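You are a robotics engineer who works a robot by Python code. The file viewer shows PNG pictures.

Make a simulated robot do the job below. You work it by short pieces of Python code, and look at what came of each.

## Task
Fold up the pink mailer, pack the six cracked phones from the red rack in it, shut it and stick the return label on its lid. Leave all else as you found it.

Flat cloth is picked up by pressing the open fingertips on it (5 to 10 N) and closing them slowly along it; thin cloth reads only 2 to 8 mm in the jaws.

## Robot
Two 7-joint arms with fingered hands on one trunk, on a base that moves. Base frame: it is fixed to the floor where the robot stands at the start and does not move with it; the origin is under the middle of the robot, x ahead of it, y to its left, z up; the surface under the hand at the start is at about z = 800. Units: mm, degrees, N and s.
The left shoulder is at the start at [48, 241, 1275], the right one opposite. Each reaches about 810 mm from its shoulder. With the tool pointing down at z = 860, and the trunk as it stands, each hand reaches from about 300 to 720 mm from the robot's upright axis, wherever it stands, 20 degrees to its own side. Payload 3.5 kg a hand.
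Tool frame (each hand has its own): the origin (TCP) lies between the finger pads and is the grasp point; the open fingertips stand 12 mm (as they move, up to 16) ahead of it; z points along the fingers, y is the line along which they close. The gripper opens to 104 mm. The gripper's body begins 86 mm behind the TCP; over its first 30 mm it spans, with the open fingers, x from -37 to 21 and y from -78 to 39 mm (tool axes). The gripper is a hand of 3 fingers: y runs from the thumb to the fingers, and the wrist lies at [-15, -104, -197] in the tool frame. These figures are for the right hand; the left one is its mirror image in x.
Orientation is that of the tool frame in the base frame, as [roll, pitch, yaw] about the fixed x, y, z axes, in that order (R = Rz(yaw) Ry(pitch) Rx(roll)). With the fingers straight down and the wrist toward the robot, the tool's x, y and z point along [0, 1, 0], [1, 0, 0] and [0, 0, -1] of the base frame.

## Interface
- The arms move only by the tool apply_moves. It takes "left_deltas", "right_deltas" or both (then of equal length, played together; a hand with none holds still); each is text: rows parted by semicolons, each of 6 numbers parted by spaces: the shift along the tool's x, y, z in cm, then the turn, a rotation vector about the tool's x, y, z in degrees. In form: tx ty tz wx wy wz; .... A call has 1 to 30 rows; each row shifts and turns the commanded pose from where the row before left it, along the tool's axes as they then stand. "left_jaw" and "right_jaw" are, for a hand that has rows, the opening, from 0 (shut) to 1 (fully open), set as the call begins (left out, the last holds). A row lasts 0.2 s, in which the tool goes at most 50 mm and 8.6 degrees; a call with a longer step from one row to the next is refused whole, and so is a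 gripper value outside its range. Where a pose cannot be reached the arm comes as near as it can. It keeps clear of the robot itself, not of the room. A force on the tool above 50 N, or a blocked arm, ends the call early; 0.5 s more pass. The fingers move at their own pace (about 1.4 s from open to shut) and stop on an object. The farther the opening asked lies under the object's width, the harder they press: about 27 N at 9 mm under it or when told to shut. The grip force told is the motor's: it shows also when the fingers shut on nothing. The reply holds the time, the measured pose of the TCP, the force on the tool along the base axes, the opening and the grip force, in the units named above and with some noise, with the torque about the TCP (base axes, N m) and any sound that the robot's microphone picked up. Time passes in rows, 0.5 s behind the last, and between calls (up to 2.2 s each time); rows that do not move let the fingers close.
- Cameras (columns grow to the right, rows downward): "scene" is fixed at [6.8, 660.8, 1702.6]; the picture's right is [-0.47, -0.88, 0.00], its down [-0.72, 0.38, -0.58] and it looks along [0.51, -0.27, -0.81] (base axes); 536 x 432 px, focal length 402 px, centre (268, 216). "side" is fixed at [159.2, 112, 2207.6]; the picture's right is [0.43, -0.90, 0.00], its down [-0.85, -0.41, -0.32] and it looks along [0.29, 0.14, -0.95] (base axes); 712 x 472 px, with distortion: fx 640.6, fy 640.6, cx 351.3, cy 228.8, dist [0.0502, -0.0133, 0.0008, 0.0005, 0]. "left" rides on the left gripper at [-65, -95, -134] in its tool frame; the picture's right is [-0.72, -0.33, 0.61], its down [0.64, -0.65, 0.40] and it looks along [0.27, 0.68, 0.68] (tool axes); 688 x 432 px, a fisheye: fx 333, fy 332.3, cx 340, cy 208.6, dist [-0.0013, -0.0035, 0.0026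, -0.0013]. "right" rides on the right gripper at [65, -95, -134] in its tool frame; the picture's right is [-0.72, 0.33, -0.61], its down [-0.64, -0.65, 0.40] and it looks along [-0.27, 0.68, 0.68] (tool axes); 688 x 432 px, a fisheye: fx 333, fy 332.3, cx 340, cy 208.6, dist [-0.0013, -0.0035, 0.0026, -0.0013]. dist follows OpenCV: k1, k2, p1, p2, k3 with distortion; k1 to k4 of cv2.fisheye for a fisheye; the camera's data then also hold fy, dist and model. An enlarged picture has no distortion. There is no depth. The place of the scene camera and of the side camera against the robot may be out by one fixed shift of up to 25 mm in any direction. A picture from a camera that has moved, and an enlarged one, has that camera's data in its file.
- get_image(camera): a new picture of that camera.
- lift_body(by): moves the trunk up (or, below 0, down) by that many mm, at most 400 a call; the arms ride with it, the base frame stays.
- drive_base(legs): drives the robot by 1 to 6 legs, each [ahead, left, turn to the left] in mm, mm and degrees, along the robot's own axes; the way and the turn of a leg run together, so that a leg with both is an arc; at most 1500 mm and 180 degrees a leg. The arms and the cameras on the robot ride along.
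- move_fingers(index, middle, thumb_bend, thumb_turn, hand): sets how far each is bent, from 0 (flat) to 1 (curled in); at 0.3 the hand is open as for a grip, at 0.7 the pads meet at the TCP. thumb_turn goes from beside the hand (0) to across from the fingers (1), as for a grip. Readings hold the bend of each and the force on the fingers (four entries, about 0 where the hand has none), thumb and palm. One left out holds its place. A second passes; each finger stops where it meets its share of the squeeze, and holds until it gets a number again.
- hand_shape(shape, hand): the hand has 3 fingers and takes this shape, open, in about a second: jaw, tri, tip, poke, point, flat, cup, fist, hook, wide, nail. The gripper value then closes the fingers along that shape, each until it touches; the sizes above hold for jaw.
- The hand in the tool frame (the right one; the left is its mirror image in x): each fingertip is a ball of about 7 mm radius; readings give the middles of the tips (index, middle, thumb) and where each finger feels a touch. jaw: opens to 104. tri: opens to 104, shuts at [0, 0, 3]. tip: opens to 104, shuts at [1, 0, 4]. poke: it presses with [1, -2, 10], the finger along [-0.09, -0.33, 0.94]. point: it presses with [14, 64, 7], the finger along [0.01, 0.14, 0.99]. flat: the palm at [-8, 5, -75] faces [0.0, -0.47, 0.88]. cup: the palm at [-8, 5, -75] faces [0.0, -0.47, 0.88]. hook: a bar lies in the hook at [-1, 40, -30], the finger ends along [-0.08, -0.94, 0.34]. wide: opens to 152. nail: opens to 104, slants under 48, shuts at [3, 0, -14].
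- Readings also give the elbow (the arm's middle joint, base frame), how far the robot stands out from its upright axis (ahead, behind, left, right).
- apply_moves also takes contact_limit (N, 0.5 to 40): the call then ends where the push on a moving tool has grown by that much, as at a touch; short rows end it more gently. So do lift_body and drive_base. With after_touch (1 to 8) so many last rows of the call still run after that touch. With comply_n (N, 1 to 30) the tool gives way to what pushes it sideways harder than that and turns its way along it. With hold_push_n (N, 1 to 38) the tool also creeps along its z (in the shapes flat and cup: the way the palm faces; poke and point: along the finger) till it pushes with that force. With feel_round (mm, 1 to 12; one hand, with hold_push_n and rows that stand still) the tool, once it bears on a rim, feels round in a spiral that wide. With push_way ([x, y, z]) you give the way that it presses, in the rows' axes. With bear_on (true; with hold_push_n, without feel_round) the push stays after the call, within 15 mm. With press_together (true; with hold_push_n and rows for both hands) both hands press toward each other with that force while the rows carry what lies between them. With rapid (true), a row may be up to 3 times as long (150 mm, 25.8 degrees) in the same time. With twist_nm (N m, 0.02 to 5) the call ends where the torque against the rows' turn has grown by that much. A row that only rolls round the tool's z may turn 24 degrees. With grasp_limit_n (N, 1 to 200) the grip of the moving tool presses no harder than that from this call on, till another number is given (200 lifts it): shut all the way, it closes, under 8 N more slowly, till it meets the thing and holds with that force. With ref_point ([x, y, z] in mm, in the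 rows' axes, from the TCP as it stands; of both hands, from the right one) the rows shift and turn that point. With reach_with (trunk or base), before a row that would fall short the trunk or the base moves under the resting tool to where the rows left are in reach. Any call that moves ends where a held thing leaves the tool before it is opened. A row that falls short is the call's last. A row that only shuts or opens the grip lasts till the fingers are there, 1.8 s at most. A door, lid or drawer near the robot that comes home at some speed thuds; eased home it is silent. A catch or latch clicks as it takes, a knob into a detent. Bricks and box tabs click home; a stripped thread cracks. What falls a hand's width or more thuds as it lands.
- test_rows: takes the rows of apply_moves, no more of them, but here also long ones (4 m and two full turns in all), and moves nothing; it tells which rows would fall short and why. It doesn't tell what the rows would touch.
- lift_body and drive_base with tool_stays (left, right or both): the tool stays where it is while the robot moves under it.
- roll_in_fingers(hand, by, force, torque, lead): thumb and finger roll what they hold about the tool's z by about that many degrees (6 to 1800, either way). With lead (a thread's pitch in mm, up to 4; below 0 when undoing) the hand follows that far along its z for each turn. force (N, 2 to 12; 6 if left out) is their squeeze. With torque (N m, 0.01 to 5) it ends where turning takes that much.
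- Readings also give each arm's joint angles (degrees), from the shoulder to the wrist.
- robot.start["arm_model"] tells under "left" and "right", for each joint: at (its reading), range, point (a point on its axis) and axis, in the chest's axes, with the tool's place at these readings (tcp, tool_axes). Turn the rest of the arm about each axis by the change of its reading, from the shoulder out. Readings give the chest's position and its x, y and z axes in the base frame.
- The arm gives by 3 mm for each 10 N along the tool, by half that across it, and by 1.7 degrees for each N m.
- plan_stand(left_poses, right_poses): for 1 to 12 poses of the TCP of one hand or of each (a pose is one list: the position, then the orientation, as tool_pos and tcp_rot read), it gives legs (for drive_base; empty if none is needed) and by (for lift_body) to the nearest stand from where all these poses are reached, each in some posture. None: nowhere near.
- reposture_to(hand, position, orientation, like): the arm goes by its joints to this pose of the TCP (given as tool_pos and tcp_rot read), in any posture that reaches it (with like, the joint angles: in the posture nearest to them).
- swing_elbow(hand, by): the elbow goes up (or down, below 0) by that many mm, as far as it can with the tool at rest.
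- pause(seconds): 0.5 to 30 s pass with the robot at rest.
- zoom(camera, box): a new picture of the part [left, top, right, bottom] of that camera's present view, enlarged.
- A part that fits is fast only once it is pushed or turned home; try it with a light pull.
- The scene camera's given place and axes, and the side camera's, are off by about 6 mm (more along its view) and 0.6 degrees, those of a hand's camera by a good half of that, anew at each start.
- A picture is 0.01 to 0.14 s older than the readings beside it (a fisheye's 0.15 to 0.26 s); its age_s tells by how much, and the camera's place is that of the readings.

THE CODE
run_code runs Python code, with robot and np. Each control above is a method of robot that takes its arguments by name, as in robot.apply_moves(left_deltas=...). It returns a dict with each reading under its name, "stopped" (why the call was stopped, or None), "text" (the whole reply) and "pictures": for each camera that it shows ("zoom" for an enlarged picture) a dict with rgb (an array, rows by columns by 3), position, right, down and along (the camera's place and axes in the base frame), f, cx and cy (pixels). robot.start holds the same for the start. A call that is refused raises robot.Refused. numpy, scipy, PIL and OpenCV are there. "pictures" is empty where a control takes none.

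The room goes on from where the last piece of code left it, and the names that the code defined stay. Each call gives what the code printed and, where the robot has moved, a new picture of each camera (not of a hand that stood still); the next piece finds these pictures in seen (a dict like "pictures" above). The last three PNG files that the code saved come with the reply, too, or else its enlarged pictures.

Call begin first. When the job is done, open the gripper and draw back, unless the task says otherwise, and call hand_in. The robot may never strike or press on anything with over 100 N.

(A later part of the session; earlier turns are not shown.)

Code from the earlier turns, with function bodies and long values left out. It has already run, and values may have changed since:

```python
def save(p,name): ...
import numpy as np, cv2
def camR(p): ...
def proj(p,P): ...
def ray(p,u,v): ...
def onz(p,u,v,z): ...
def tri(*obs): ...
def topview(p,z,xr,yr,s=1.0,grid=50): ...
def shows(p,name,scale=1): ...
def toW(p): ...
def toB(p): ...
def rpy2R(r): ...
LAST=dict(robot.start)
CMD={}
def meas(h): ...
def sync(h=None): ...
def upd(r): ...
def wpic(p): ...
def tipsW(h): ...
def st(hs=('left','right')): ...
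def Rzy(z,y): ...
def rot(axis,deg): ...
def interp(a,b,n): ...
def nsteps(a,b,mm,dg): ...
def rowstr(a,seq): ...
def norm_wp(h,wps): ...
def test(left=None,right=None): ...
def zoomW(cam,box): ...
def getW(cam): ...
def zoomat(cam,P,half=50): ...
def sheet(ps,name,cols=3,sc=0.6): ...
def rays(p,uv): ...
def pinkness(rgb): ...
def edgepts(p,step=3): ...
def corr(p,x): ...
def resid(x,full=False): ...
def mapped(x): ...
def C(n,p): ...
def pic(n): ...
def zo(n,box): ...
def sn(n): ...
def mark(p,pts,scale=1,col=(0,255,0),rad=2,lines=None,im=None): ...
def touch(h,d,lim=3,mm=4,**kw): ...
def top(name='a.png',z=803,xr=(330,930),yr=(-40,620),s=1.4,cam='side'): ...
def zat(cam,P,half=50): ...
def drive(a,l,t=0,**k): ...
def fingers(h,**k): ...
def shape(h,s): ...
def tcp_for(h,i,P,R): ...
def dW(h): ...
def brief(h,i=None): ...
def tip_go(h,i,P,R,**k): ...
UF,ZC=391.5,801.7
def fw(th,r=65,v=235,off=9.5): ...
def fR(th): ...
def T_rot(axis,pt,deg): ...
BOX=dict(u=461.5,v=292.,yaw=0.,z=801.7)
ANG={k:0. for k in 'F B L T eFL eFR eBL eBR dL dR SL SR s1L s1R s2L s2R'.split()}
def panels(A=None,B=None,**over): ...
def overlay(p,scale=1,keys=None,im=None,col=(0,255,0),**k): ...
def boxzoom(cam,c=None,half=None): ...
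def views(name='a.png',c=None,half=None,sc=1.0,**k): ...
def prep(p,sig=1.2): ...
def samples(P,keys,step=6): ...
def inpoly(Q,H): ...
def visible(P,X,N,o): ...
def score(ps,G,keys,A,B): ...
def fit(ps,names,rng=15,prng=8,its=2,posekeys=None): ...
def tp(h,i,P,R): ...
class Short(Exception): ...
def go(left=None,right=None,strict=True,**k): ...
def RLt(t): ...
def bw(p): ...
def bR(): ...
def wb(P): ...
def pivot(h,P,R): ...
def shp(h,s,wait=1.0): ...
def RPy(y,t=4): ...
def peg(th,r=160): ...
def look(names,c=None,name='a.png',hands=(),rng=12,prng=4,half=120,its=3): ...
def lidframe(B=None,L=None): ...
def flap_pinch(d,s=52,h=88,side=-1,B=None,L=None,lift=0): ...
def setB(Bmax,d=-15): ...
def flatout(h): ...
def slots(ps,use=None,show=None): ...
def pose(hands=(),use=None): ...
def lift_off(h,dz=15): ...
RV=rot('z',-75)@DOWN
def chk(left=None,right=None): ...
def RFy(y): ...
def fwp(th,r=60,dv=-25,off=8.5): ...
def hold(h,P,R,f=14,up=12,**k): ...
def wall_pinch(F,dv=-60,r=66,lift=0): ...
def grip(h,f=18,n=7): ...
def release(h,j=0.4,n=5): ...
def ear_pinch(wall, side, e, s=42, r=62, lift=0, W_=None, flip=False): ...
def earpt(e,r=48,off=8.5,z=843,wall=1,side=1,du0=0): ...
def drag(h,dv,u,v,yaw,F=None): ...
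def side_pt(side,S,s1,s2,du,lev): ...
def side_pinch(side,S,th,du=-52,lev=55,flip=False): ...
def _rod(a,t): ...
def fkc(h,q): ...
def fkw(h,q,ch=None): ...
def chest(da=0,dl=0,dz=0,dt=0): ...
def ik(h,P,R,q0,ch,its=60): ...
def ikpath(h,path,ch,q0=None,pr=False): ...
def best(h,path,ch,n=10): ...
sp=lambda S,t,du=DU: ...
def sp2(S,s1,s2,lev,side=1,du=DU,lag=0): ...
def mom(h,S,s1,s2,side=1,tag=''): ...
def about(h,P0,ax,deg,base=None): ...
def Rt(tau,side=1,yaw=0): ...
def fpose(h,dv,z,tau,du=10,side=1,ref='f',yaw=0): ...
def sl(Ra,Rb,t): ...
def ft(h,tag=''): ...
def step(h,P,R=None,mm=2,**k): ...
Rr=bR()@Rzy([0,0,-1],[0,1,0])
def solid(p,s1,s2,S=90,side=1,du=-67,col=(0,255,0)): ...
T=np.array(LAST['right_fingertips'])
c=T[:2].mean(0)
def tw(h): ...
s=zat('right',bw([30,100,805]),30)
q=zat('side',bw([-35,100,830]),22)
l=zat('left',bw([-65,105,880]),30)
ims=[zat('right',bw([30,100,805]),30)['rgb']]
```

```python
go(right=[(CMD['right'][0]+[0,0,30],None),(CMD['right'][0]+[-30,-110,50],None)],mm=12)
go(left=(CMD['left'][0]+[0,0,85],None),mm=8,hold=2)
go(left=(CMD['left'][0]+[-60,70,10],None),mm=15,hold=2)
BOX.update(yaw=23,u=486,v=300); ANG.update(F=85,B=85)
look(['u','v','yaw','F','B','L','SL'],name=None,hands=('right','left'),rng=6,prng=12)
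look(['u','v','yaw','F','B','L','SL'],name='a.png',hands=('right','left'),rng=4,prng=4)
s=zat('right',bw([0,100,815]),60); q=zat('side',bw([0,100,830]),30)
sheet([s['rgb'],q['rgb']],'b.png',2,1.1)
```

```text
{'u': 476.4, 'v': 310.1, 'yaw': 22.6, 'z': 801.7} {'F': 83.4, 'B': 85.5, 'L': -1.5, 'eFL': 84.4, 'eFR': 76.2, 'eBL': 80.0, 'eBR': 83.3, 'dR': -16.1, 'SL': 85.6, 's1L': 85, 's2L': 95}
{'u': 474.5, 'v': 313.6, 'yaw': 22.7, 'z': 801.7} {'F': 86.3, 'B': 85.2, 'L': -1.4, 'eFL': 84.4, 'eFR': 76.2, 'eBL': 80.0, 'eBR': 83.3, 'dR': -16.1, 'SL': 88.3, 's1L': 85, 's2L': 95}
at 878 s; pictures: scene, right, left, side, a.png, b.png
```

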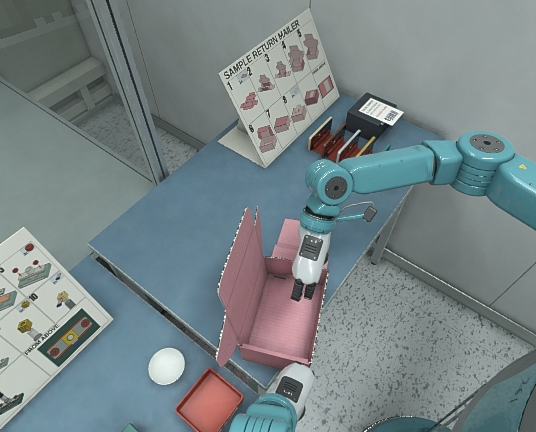

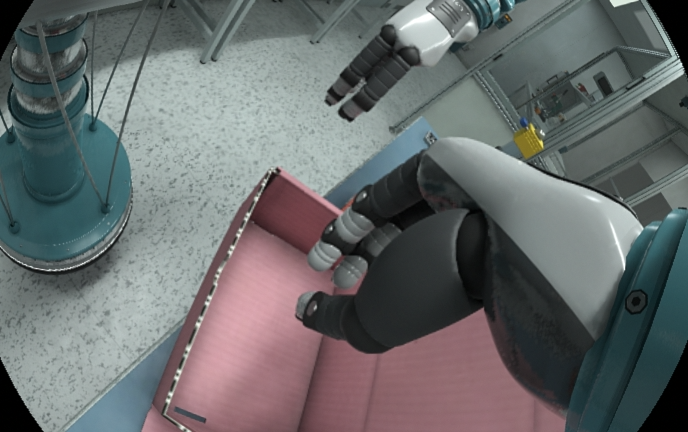

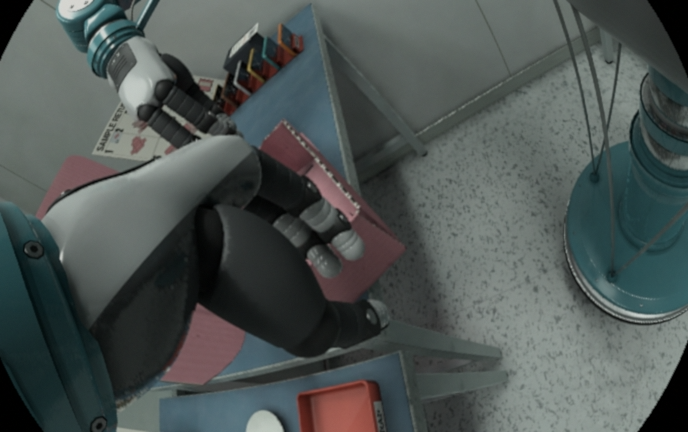

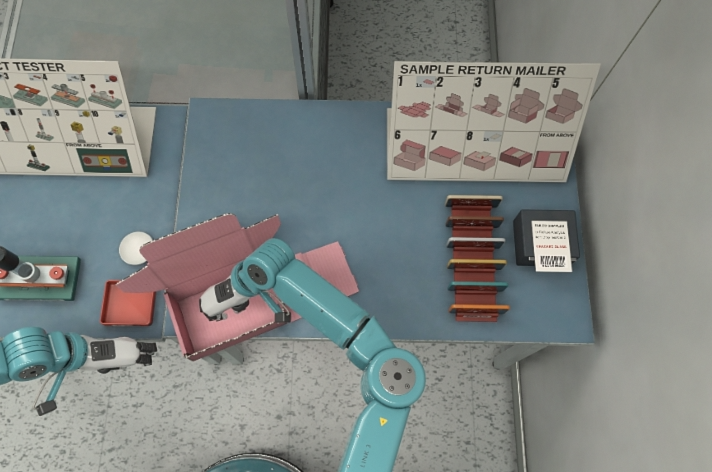

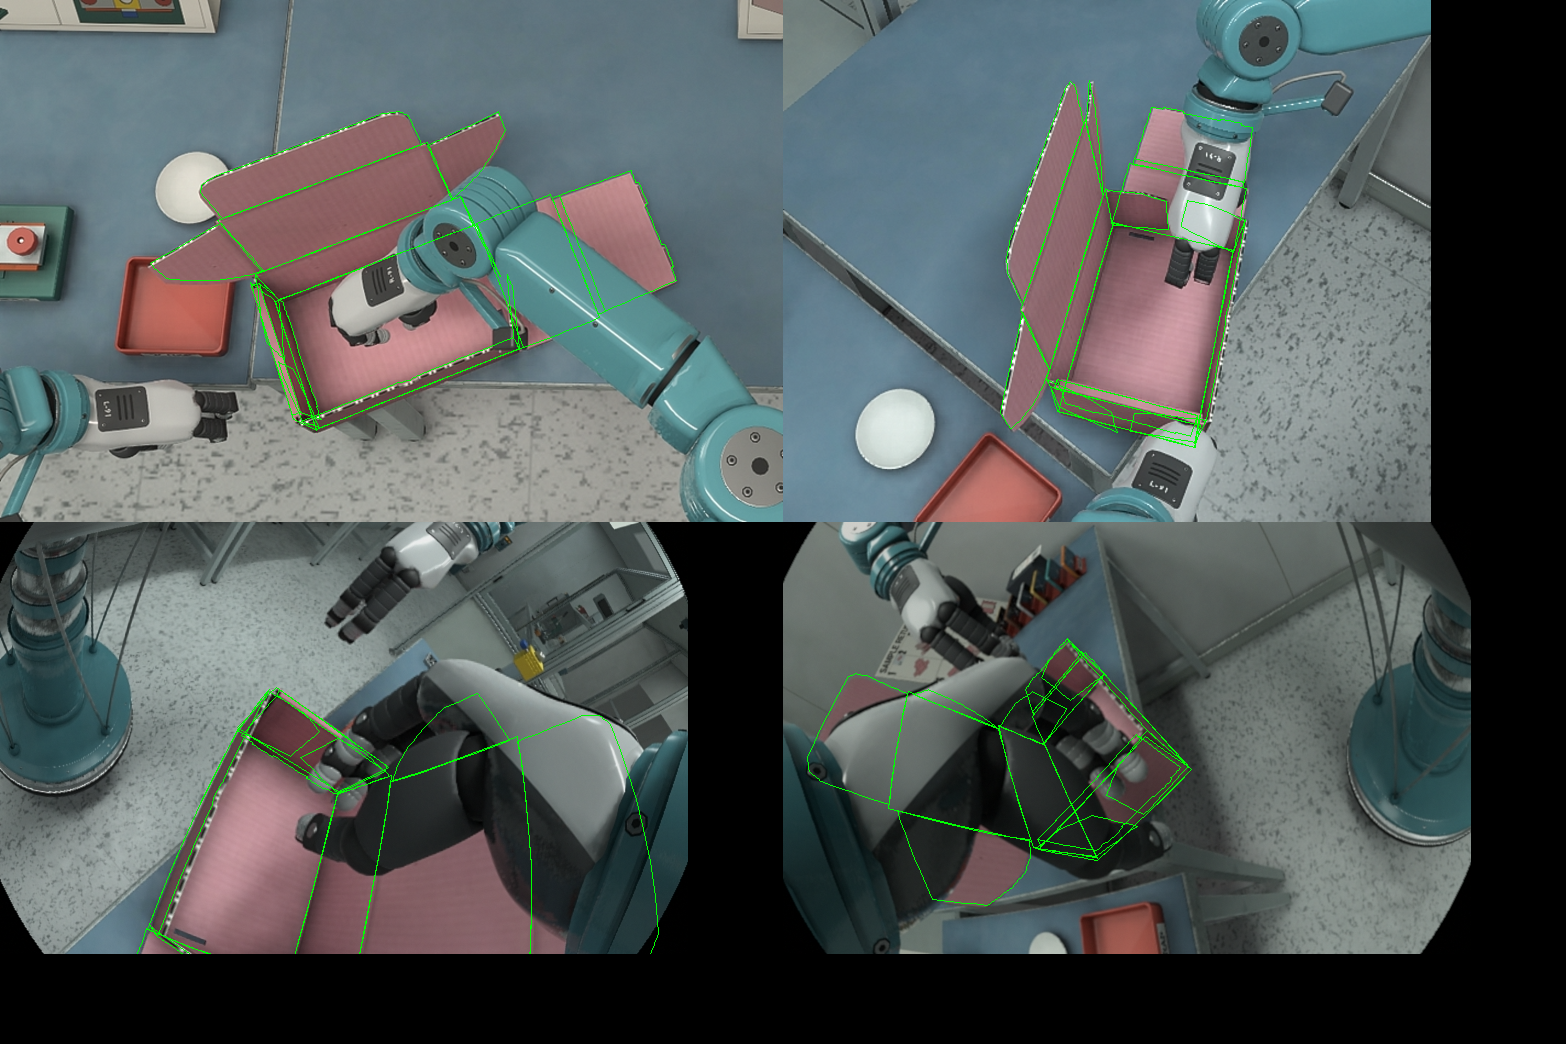

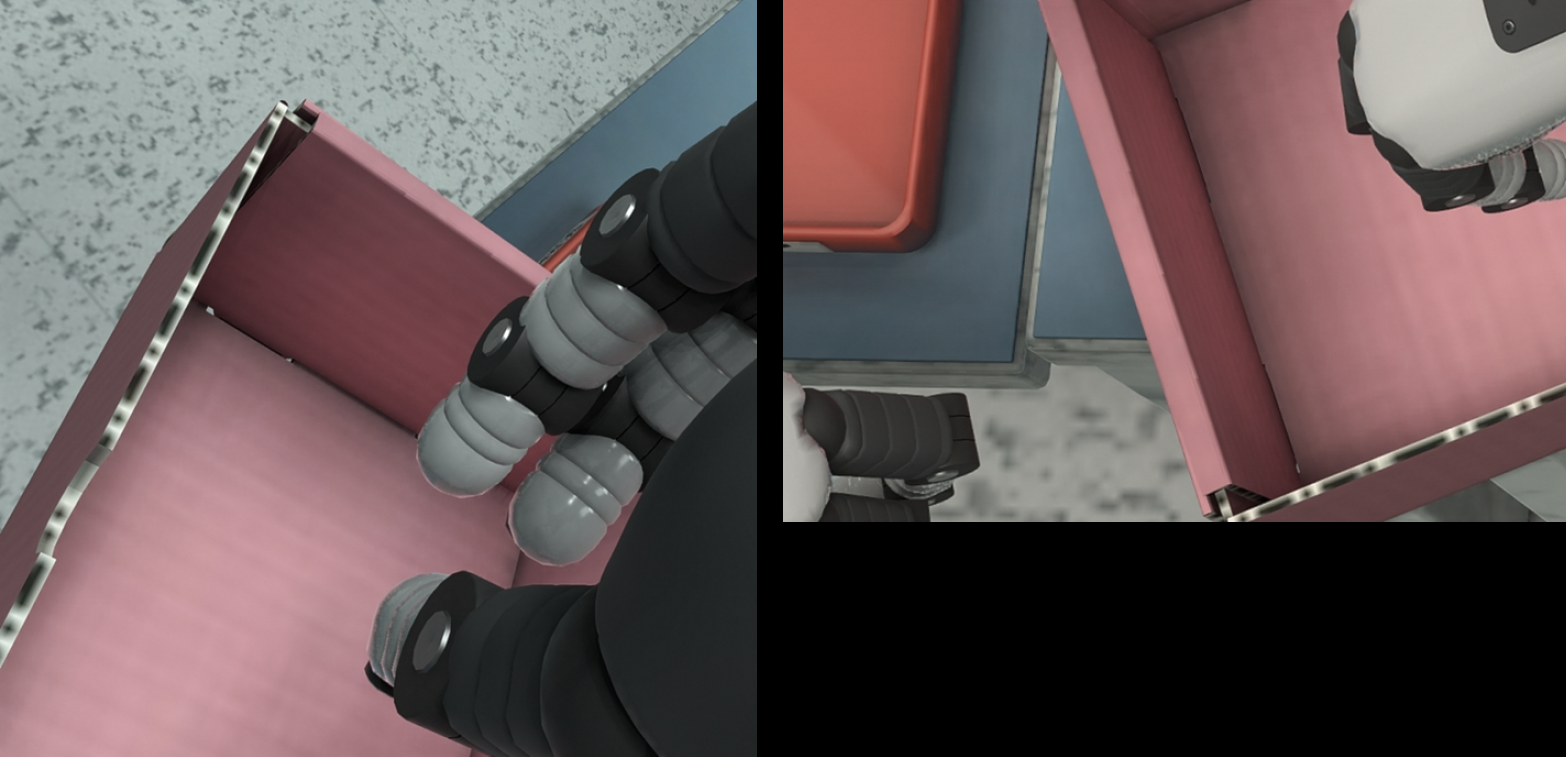

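```python
def two(lift=0,dvr=-72,dul=-15):
    L=(bw([dul,107,ZC+60+lift]),Rt(0)); Rr=wall_pinch(ANG['F'],dv=dvr,r=64,lift=lift); return L,Rr
def carry(u,v,yaw,n=6,dry=False,**k):
    B0=dict(BOX); Ls=[];Rs=[]
    for t in np.linspace(0,1,n+1)[1:]:
        Q=rot('z',(yaw-B0['yaw'])*t); c0=np.array([B0['u'],B0['v'],0]); c1=c0+t*np.array([u-B0['u'],v-B0['v'],0])
        for h,S in (('left',Ls),('right',Rs)):
            p,R=k.get(h,CMD[h]); S.append((c1+Q@(p-c0),Q@R))
    return Ls,Rs
L1,R1=two(55); L0,R0=two(0)
Ls,Rs=carry(456,305,-14,left=L0,right=R0)
chk(left=[L1,L0]+Ls,right=[R1,R0]+Rs)
go(left=L1,right=R1,left_jaw=0.35,right_jaw=0.3,mm=20,hold=2)
go(left=L0,right=R0,mm=8,hold=2); ft('left'); ft('right')
go(left=L0,right=R0,left_jaw=0.0,right_jaw=0.0,grasp_limit_n=12,hold=9); ft('left'); ft('right')
go(left=Ls,right=Rs,mm=6,dg=2,hold=2,auto=False)
BOX.update(u=456,v=305,yaw=-14); ft('left'); ft('right')
go(left=CMD['left'],right=CMD['right'],left_jaw=0.35,right_jaw=0.3,hold=6,auto=False)
L1,R1=two(60); go(left=L1,right=R1,mm=10,hold=2)
look(['u','v','yaw','F','B','L','SL'],name=None,hands=('right','left'),rng=5,prng=10)
look(['u','v','yaw','F','B','eFR','eBR','dR'],name='a.png',hands=('right','left'),rng=6,prng=3)
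```

```text
dev left [ 2.57 -1.63  0.5 ]
 left f [-11.3  79.6  56.8] th [-13.4 130.9  57.7] F [ 0.1  0.5 -1. ] w 36.0 ff [0.1, 0.1, 0.0, 0.0, 0.0, 0.1] 
 right f [-50.7 -75.2  61.4] th [-95.9 -73.   58.7] F [ 0.2  1.  -0.8] w 32.1 ff [0.0, 0.0, 0.1, 0.0, 0.0, 0.0] 
dev left [-1.28  2.91 -0.2 ]
 left f [-12.7 102.1  56.1] th [-15.4 120.7  57.7] F [ 1.1 -0.3  0.1] w 4.9 ff [8.3, 3.6, 0.0, 0.1, 11.9, 0.0] 
 right f [-70.4 -74.9  58.4] th [-83.7 -71.7  57.7] F [-1.2 -0.8  0. ] w 0.3 ff [6.1, 4.5, 0.0, 0.1, 10.9, 0.0] 
 left f [-14.4  99.5  55.7] th [-17.  118.6  57.7] F [0.2 0.6 0. ] w 5.3 ff [8.2, 3.4, 0.1, 0.0, 11.6, 0.1] 
 right f [-69.8 -75.9  59.9] th [-82.8 -73.   59.8] F [-0.2  0.7 -1.1] w 0.0 ff [4.7, 5.5, 0.0, 0.1, 10.0, 0.1] 
{'u': 453.4, 'v': 308.8, 'yaw': -14.0, 'z': 801.7} {'F': 87.9, 'B': 84.6, 'L': -1.2, 'eFL': 84.4, 'eFR': 76.2, 'eBL': 80.0, 'eBR': 83.3, 'dR': -16.1, 'SL': 88.1, 's1L': 85, 's2L': 95}
{'u': 453.3, 'v': 308.8, 'yaw': -13.9, 'z': 801.7} {'F': 87.9, 'B': 84.6, 'L': -1.2, 'eFL': 84.4, 'eFR': 78.1, 'eBL': 80.0, 'eBR': 84.8, 'dR': -14.0, 'SL': 88.1, 's1L': 85, 's2L': 95}
at 895 s; pictures: scene, right, left, side, a.png
```

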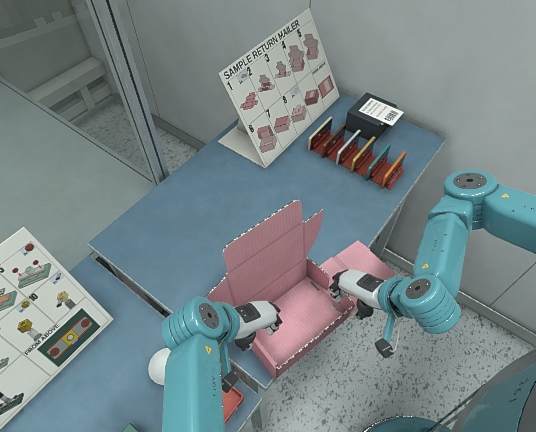

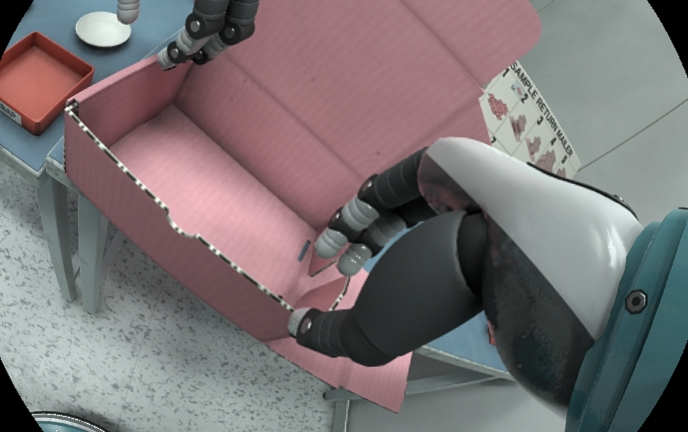

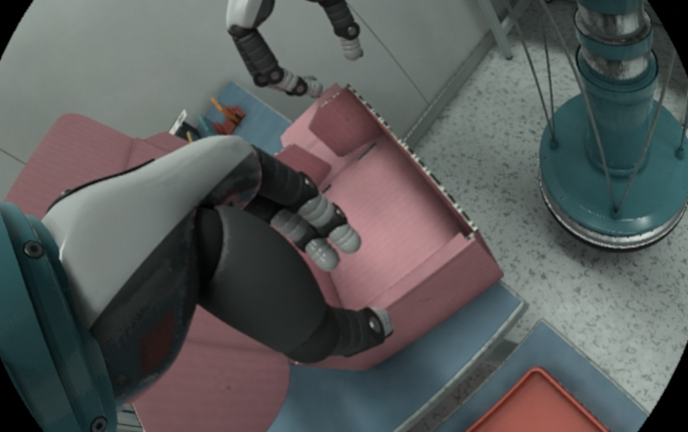

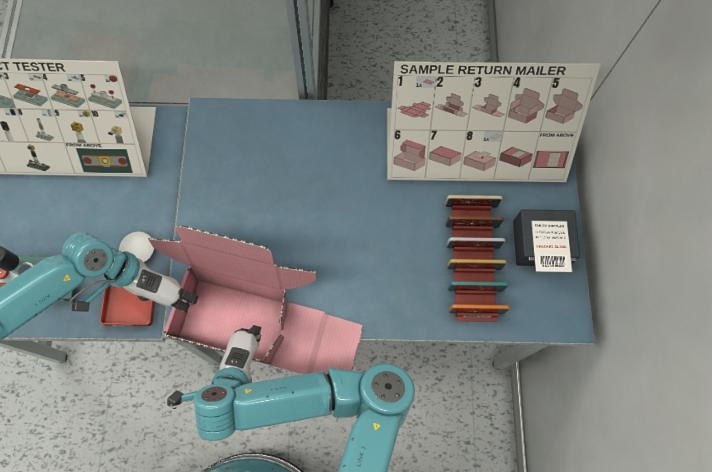

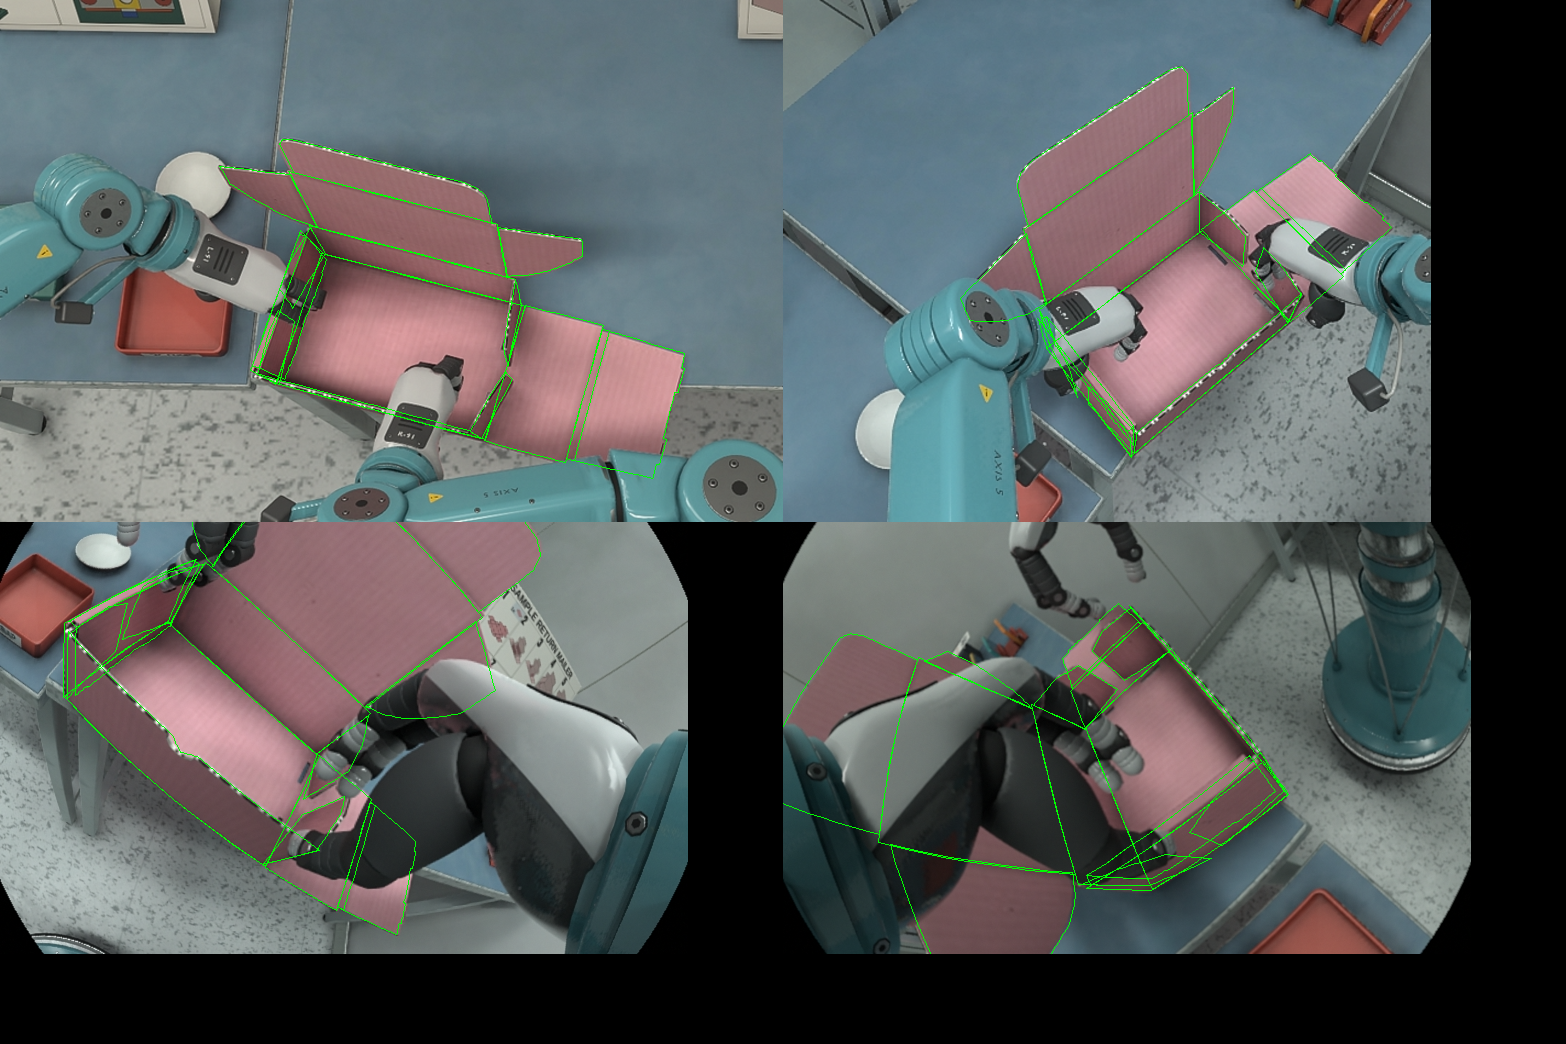

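```python
drive(-22,0)
Rl=bR()@RV
go(left=(bw([-15,32,935]),Rl),left_jaw=0.0,grasp_limit_n=18,mm=15,hold=5)
hold('left',bw([-15,32,815]),Rl,18)
spr=lambda S,t,du=-56,lev=55: side_pinch(-1,S,t,du=du,flip=True,lev=lev)
P0,R0=spr(0,165,-105,62)
rev=[(P0+[0,-40,60],R0)]+[spr(0,t,-100,60) for t in (120,90,60,30,0)]
fwd=[spr(0,0),spr(25,10),spr(28,60),spr(25,100),spr(15,130),spr(8,148),spr(15,100),spr(60,65),spr(90,55)]
print(ikpath('right',rev+fwd,chest())[:2]); chk(right=rev+fwd)
go(right=rev,right_jaw=0.3,hold=3)
look(['u','v','yaw','SR'],name='a.png',hands=('right','left'),rng=3,prng=3)
brief('right')
```

```text
base [-77.94 329.59] 0.2 None
left tcp [446.43 341.54 814.5 ] F [-1.13  0.41 18.9 ] ff [0.0, 0.0, 0.0, 0.0, 0.1, 0.0] 
(np.float64(0.05221952405814972), np.float64(7.086906783176602))
{'u': 453.4, 'v': 308.5, 'yaw': -13.9, 'z': 801.7} {'F': 87.9, 'B': 84.6, 'L': -1.2, 'eFL': 84.4, 'eFR': 78.1, 'eBL': 80.0, 'eBR': 84.8, 'dR': -14.0, 'SL': 88.1, 'SR': 0.6, 's1L': 85, 's2L': 95}
right tcp [295.43  78.63 802.1 ] F [ 1.08 -0.06 -0.1 ] ff [0.1, 0.1, 0.0, 0.0, 0.0, 0.0]
at 918 s; pictures: scene, right, left, side, a.png
```

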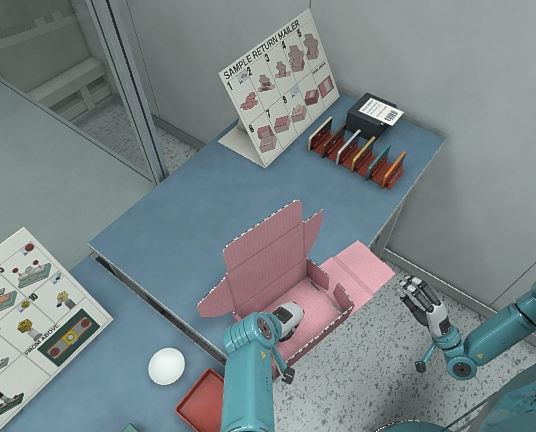

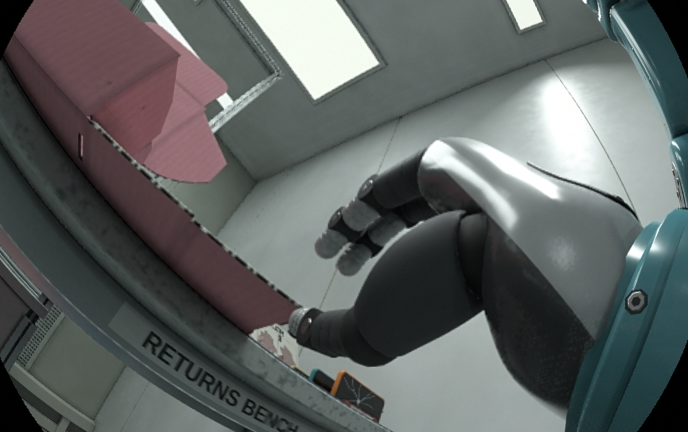

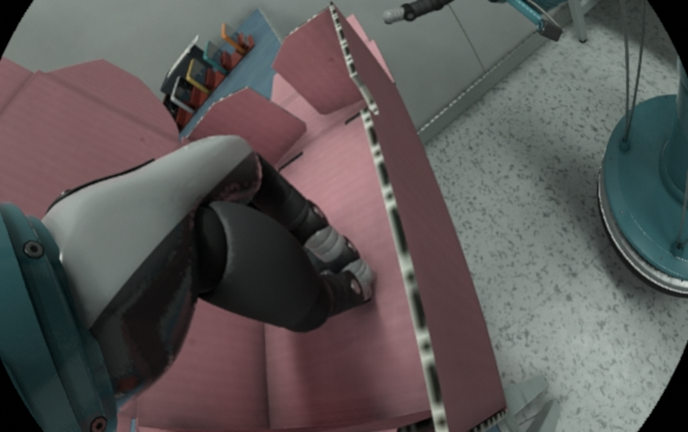

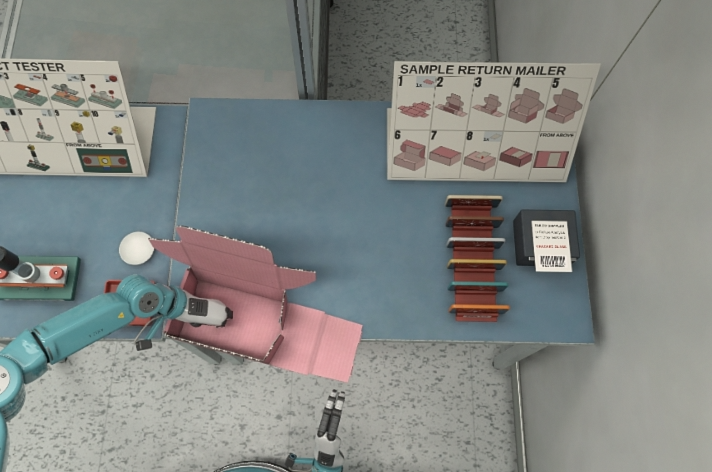

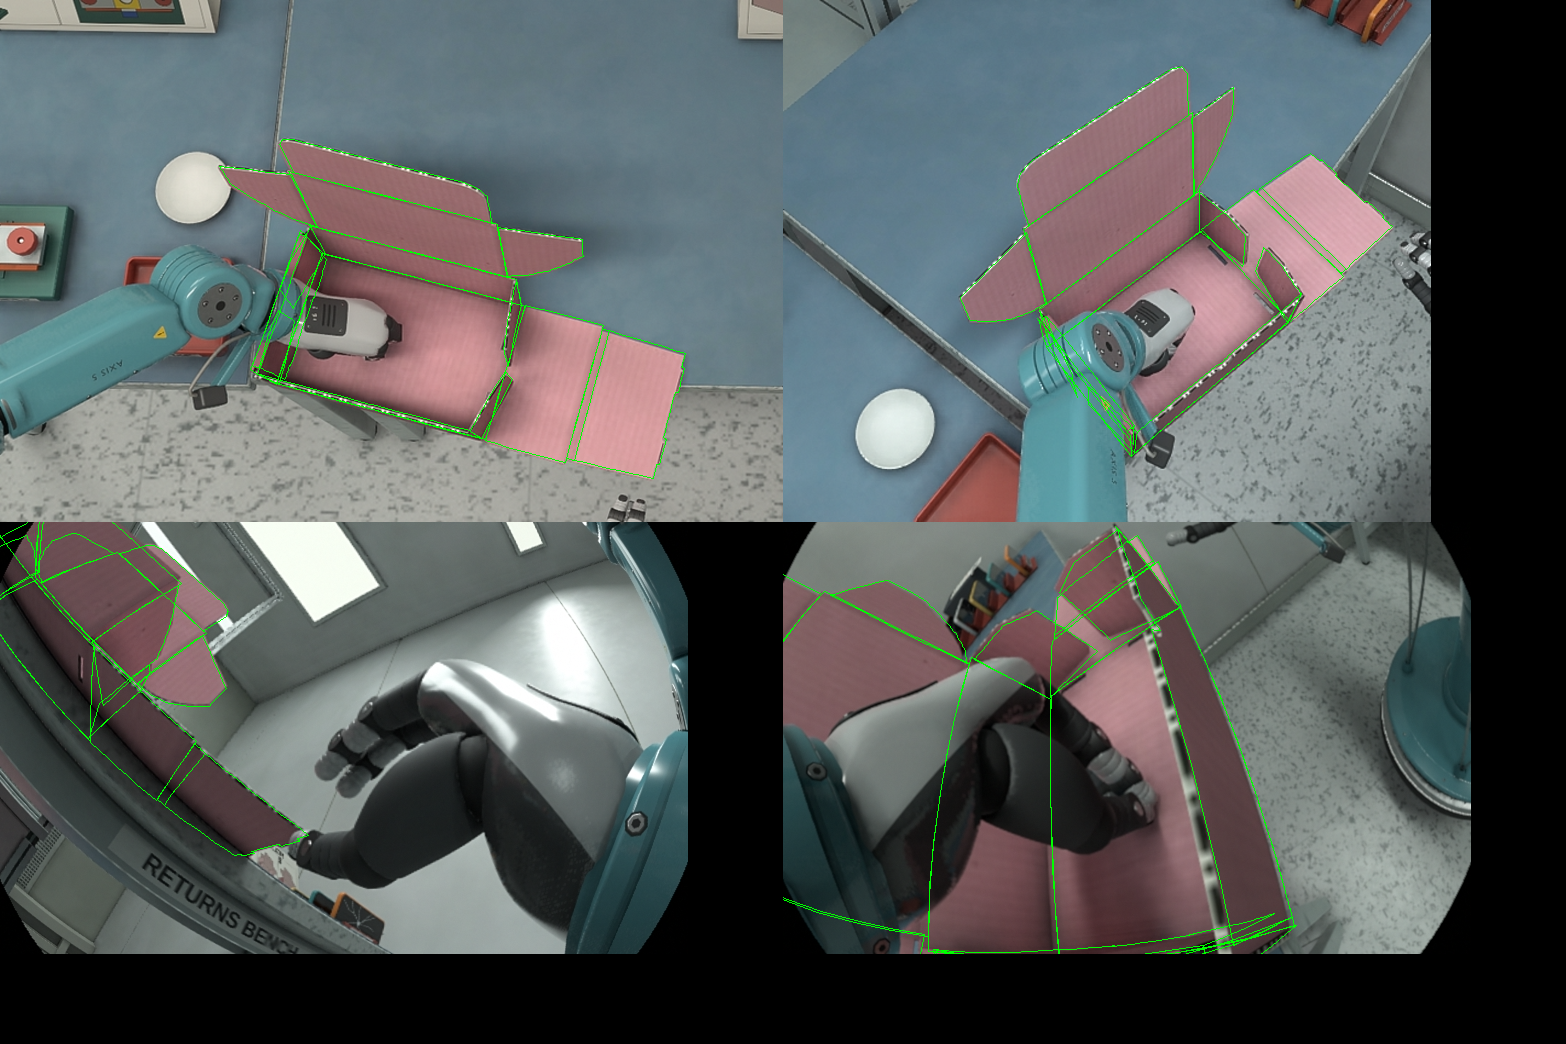

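```python
lev=52
s2r=lambda S,s1,s2,lev=52,du=-56,lag=0: sp2(S,s1,s2,lev,side=-1,du=du,lag=lag)
go(right=s2r(0,0,0,du=-78),mm=10,hold=2); go(right=s2r(0,0,0),mm=8,hold=2,auto=False); ft('right')
grip('right',25); print(wb(meas('right')[0]))
for S,s1,s2 in ((15,3,3),(30,8,7),(36,20,17),(38,35,25),(38,52,28),(34,70,30)):
    go(right=s2r(S,s1,s2),dg=4,mm=8,hold=4,auto=False); Ft=mom('right',S,s1,s2,side=-1)
    if LAST['stopped'] or abs(Ft)>9: break
ANG.update(SR=S,s1R=s1,s2R=s2)
P=bw(side_pt(-1,S,s1,s2,-67,0)[0])
p=zat('right',P,55); sheet([solid(p,s1,s2,S,side=-1)],'a.png',1,1.2)
```

```text
dev right [-3.28 -0.29  0.5 ]
 right f [ -55.  -256.6   22.6] th [ -55.4 -253.9  -23.4] F [-0.3 -0.3 -0.3] w 30.4 ff [0.0, 0.0, 0.0, 0.0, 0.0, 0.1] 
dev right [-2.65 -1.79  1.2 ]
grip right 0.0 [14.3, 9.5, 0.0, 0.0, 23.6, 0.0]
[ -58.14 -255.38  802.9 ]
 S,s1,s2 15 3 3 P [247.5  43.9] Ft -1.1 Fn 0.8 T 10 MS,M1,M2 [115.  59.  53.] Fu -0.1 
 S,s1,s2 30 8 7 P [227.   82.4] Ft 1.3 Fn 0.4 T -24 MS,M1,M2 [67.  6.  1.] Fu -0.5 
 S,s1,s2 36 20 17 P [198.2 104.8] Ft -2.0 Fn 1.9 T 12 MS,M1,M2 [143. 116. 107.] Fu -0.6 
 S,s1,s2 38 35 25 P [171.6 110.4] Ft -1.2 Fn 1.4 T 6 MS,M1,M2 [56. 85. 78.] Fu -1.5 
dev right [-2.99 -1.61  1.89]
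 S,s1,s2 38 52 28 P [153.3 106.9] Ft -0.5 Fn 1.1 T 37 MS,M1,M2 [ 76. 100.  94.] Fu -2.8 
 S,s1,s2 34 70 30 P [141.3  91.7] Ft -0.0 Fn 0.7 T 55 MS,M1,M2 [83. 97. 92.] Fu -1.1
at 936 s; pictures: scene, right, side, a.png
```

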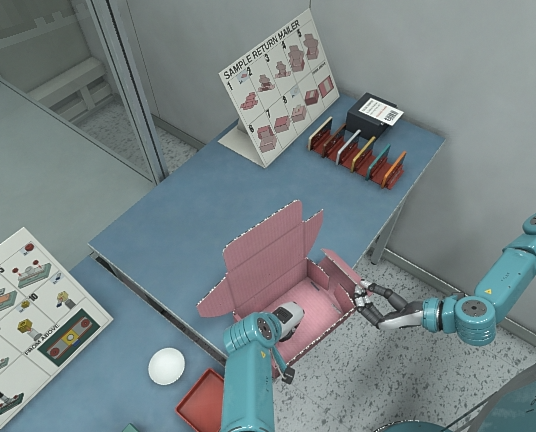

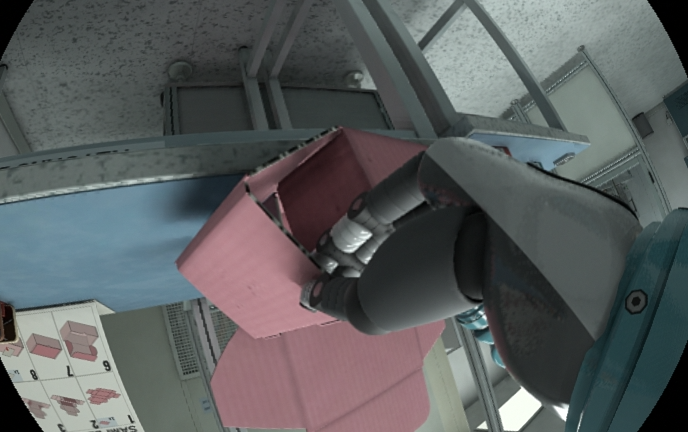

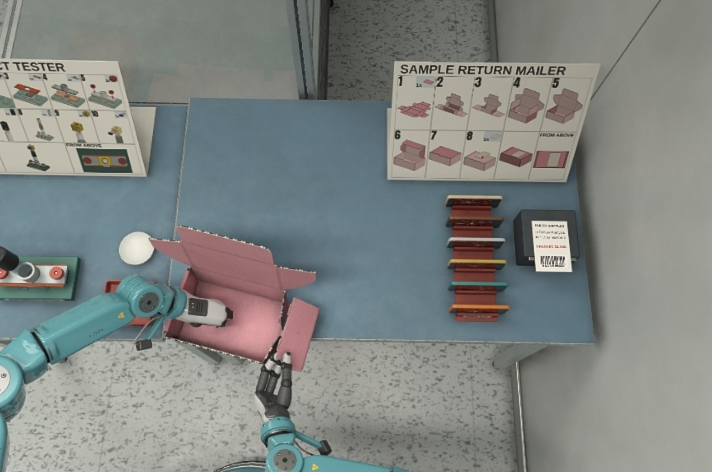

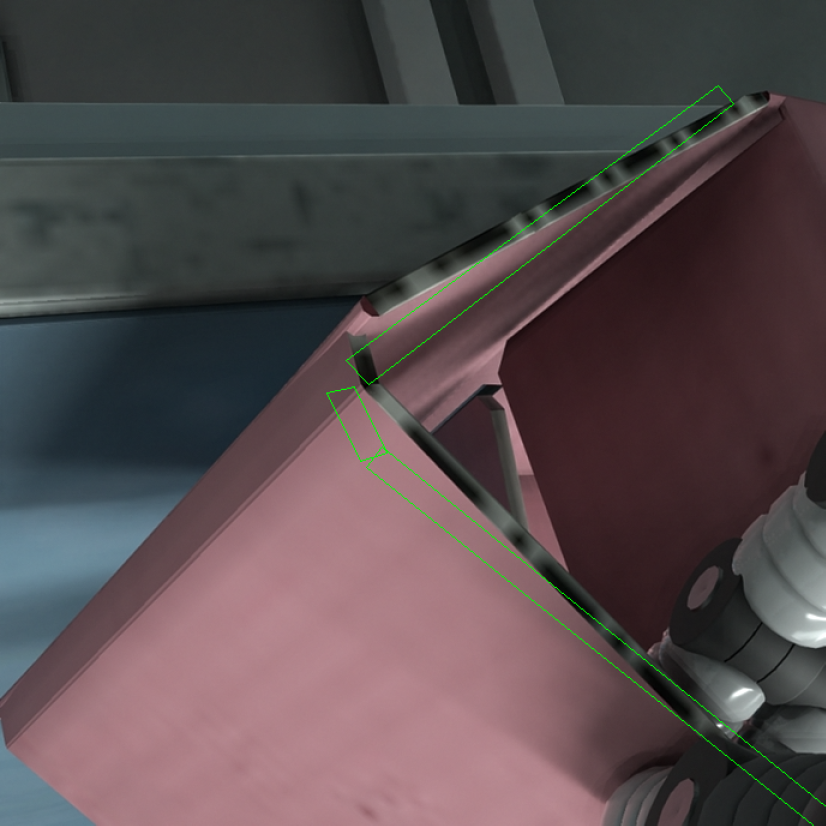

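```python
ANG.update(SR=26,s1R=70,s2R=28)
look(['u','v','yaw','SR','s1R'],name=None,hands=('right','left'),rng=8,prng=8)
look(['u','v','yaw','SR','s1R','s2R'],name='a.png',hands=('right','left'),rng=5,prng=3)
S,s1,s2=ANG['SR'],ANG['s1R'],ANG['s2R']
H2=side_pt(-1,S,s1,s2,0,0)[0]; P=wb(meas('right')[0]); d=P-H2; print(P,H2,np.hypot(d[1],d[2]),np.degrees(np.arctan2(d[2],-d[1])),S+s1+s2)
p=zat('right',bw(side_pt(-1,S,s1,s2,-67,0)[0]),55); sheet([solid(p,s1,s2,S,side=-1)],'b.png',1,1.0); ft('left')
```

```text
{'u': 453.4, 'v': 313.4, 'yaw': -14.5, 'z': 801.7} {'F': 87.9, 'B': 84.6, 'L': -1.2, 'eFL': 84.4, 'eFR': 78.1, 'eBL': 80.0, 'eBR': 84.8, 'dR': -14.0, 'SL': 88.1, 'SR': 27.6, 's1L': 85, 's1R': 68.7, 's2L': 95, 's2R': 28}
{'u': 454.3, 'v': 313.9, 'yaw': -14.2, 'z': 801.7} {'F': 87.9, 'B': 84.6, 'L': -1.2, 'eFL': 84.4, 'eFR': 78.1, 'eBL': 80.0, 'eBR': 84.8, 'dR': -14.0, 'SL': 88.1, 'SR': 27.3, 's1L': 85, 's1R': 68.5, 's2L': 95, 's2R': 28.1}
[ -57.   -147.01  893.4 ] [   0.   -182.95  847.73] 58.11888566328549 128.20080954757017 123.91999999999999
 left f [-10.7  24.1   9. ] th [-14.2  29.5  10.3] F [-1.6 -0.8 18.7] w 0.0 ff [0.0, 0.0, 0.0, 0.1, 0.1, 0.0]
at 936 s; pictures: a.png, b.png
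```

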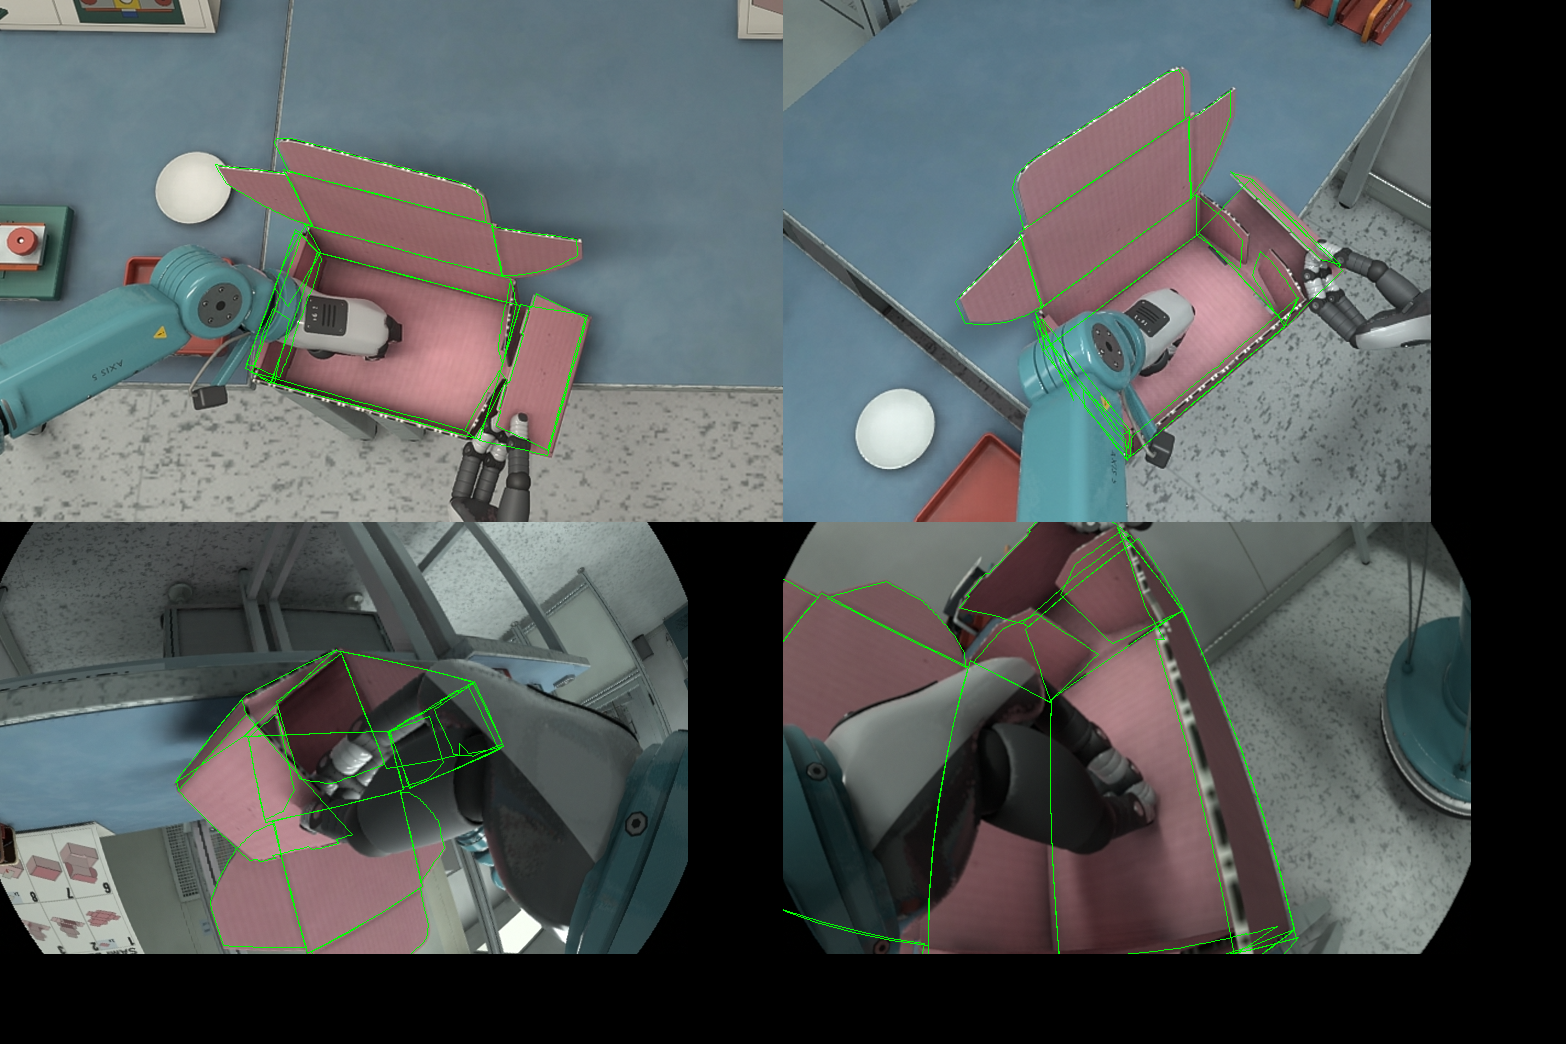

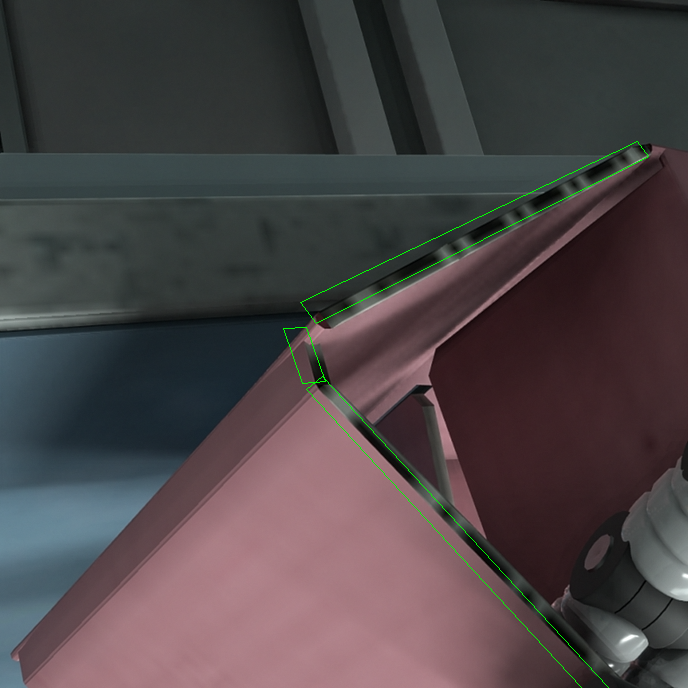

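```python
BOXv=dict(BOX); lev=57
for S,s1,s2 in ((22,85,28),(16,100,28),(10,113,28)):
    go(right=s2r(S,s1,s2,lev),dg=4,mm=8,hold=4,auto=False); Ft=mom('right',S,s1,s2,side=-1)
    if LAST['stopped'] or abs(Ft)>8: break
p=zat('right',bw(side_pt(-1,S,s1,s2,-67,0)[0]),55); ims=[solid(p,s1,s2,S,side=-1)]
for S,s1,s2 in ((12,97,14),(25,80,2),(45,70,-5),(65,66,-8),(80,64,-10),(90,64,-10)):
    go(right=s2r(S,s1,s2,lev),dg=4,mm=8,hold=4,auto=False); Ft=mom('right',S,s1,s2,side=-1)
    if LAST['stopped'] or abs(Ft)>8: break
p=zat('right',bw(side_pt(-1,S,s1,s2,-67,0)[0]),55); ims.append(solid(p,s1,s2,S,side=-1))
sheet(ims,'a.png',2,1.0)
```

```text
S,s1,s2 22 85 28 P [145.1  81.2] Ft 1.1 Fn 3.2 T -71 MS,M1,M2 [124. 143. 116.] Fu -0.9 
dev right [-1.68 -2.87 -1.17]
 S,s1,s2 16 100 28 P [143.4  62.4] Ft 5.5 Fn 7.8 T -88 MS,M1,M2 [374. 413. 337.] Fu 0.1 
dev right [-2.15 -2.65  1.84]
 S,s1,s2 10 113 28 P [140.6  50.6] Ft 4.8 Fn 7.3 T -32 MS,M1,M2 [234. 452. 383.] Fu -0.5 
 S,s1,s2 12 97 14 P [158.1  74.5] Ft 0.1 Fn 1.5 T -53 MS,M1,M2 [ 9. 49. 37.] Fu -1.1 
 S,s1,s2 25 80 2 P [166.7  96.4] Ft 0.8 Fn 0.5 T -69 MS,M1,M2 [ 30. -38. -42.] Fu -2.0 
 S,s1,s2 45 70 -5 P [147.6 120. ] Ft 1.7 Fn 0.2 T -12 MS,M1,M2 [137.   4.   4.] Fu -1.8 
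 S,s1,s2 65 66 -8 P [109.3 129.2] Ft 2.7 Fn -0.8 T 23 MS,M1,M2 [124. -28. -19.] Fu -1.3 
 S,s1,s2 80 64 -10 P [ 79.1 128.8] Ft 2.8 Fn -1.1 T -24 MS,M1,M2 [ 44. -93. -81.] Fu -2.1 
dev right [-2.97 -1.99  1.09]
 S,s1,s2 90 64 -10 P [ 59.4 121.1] Ft 5.0 Fn -0.2 T -18 MS,M1,M2 [303. -24. -15.] Fu -1.4
at 952 s; pictures: scene, right, side, a.png
```

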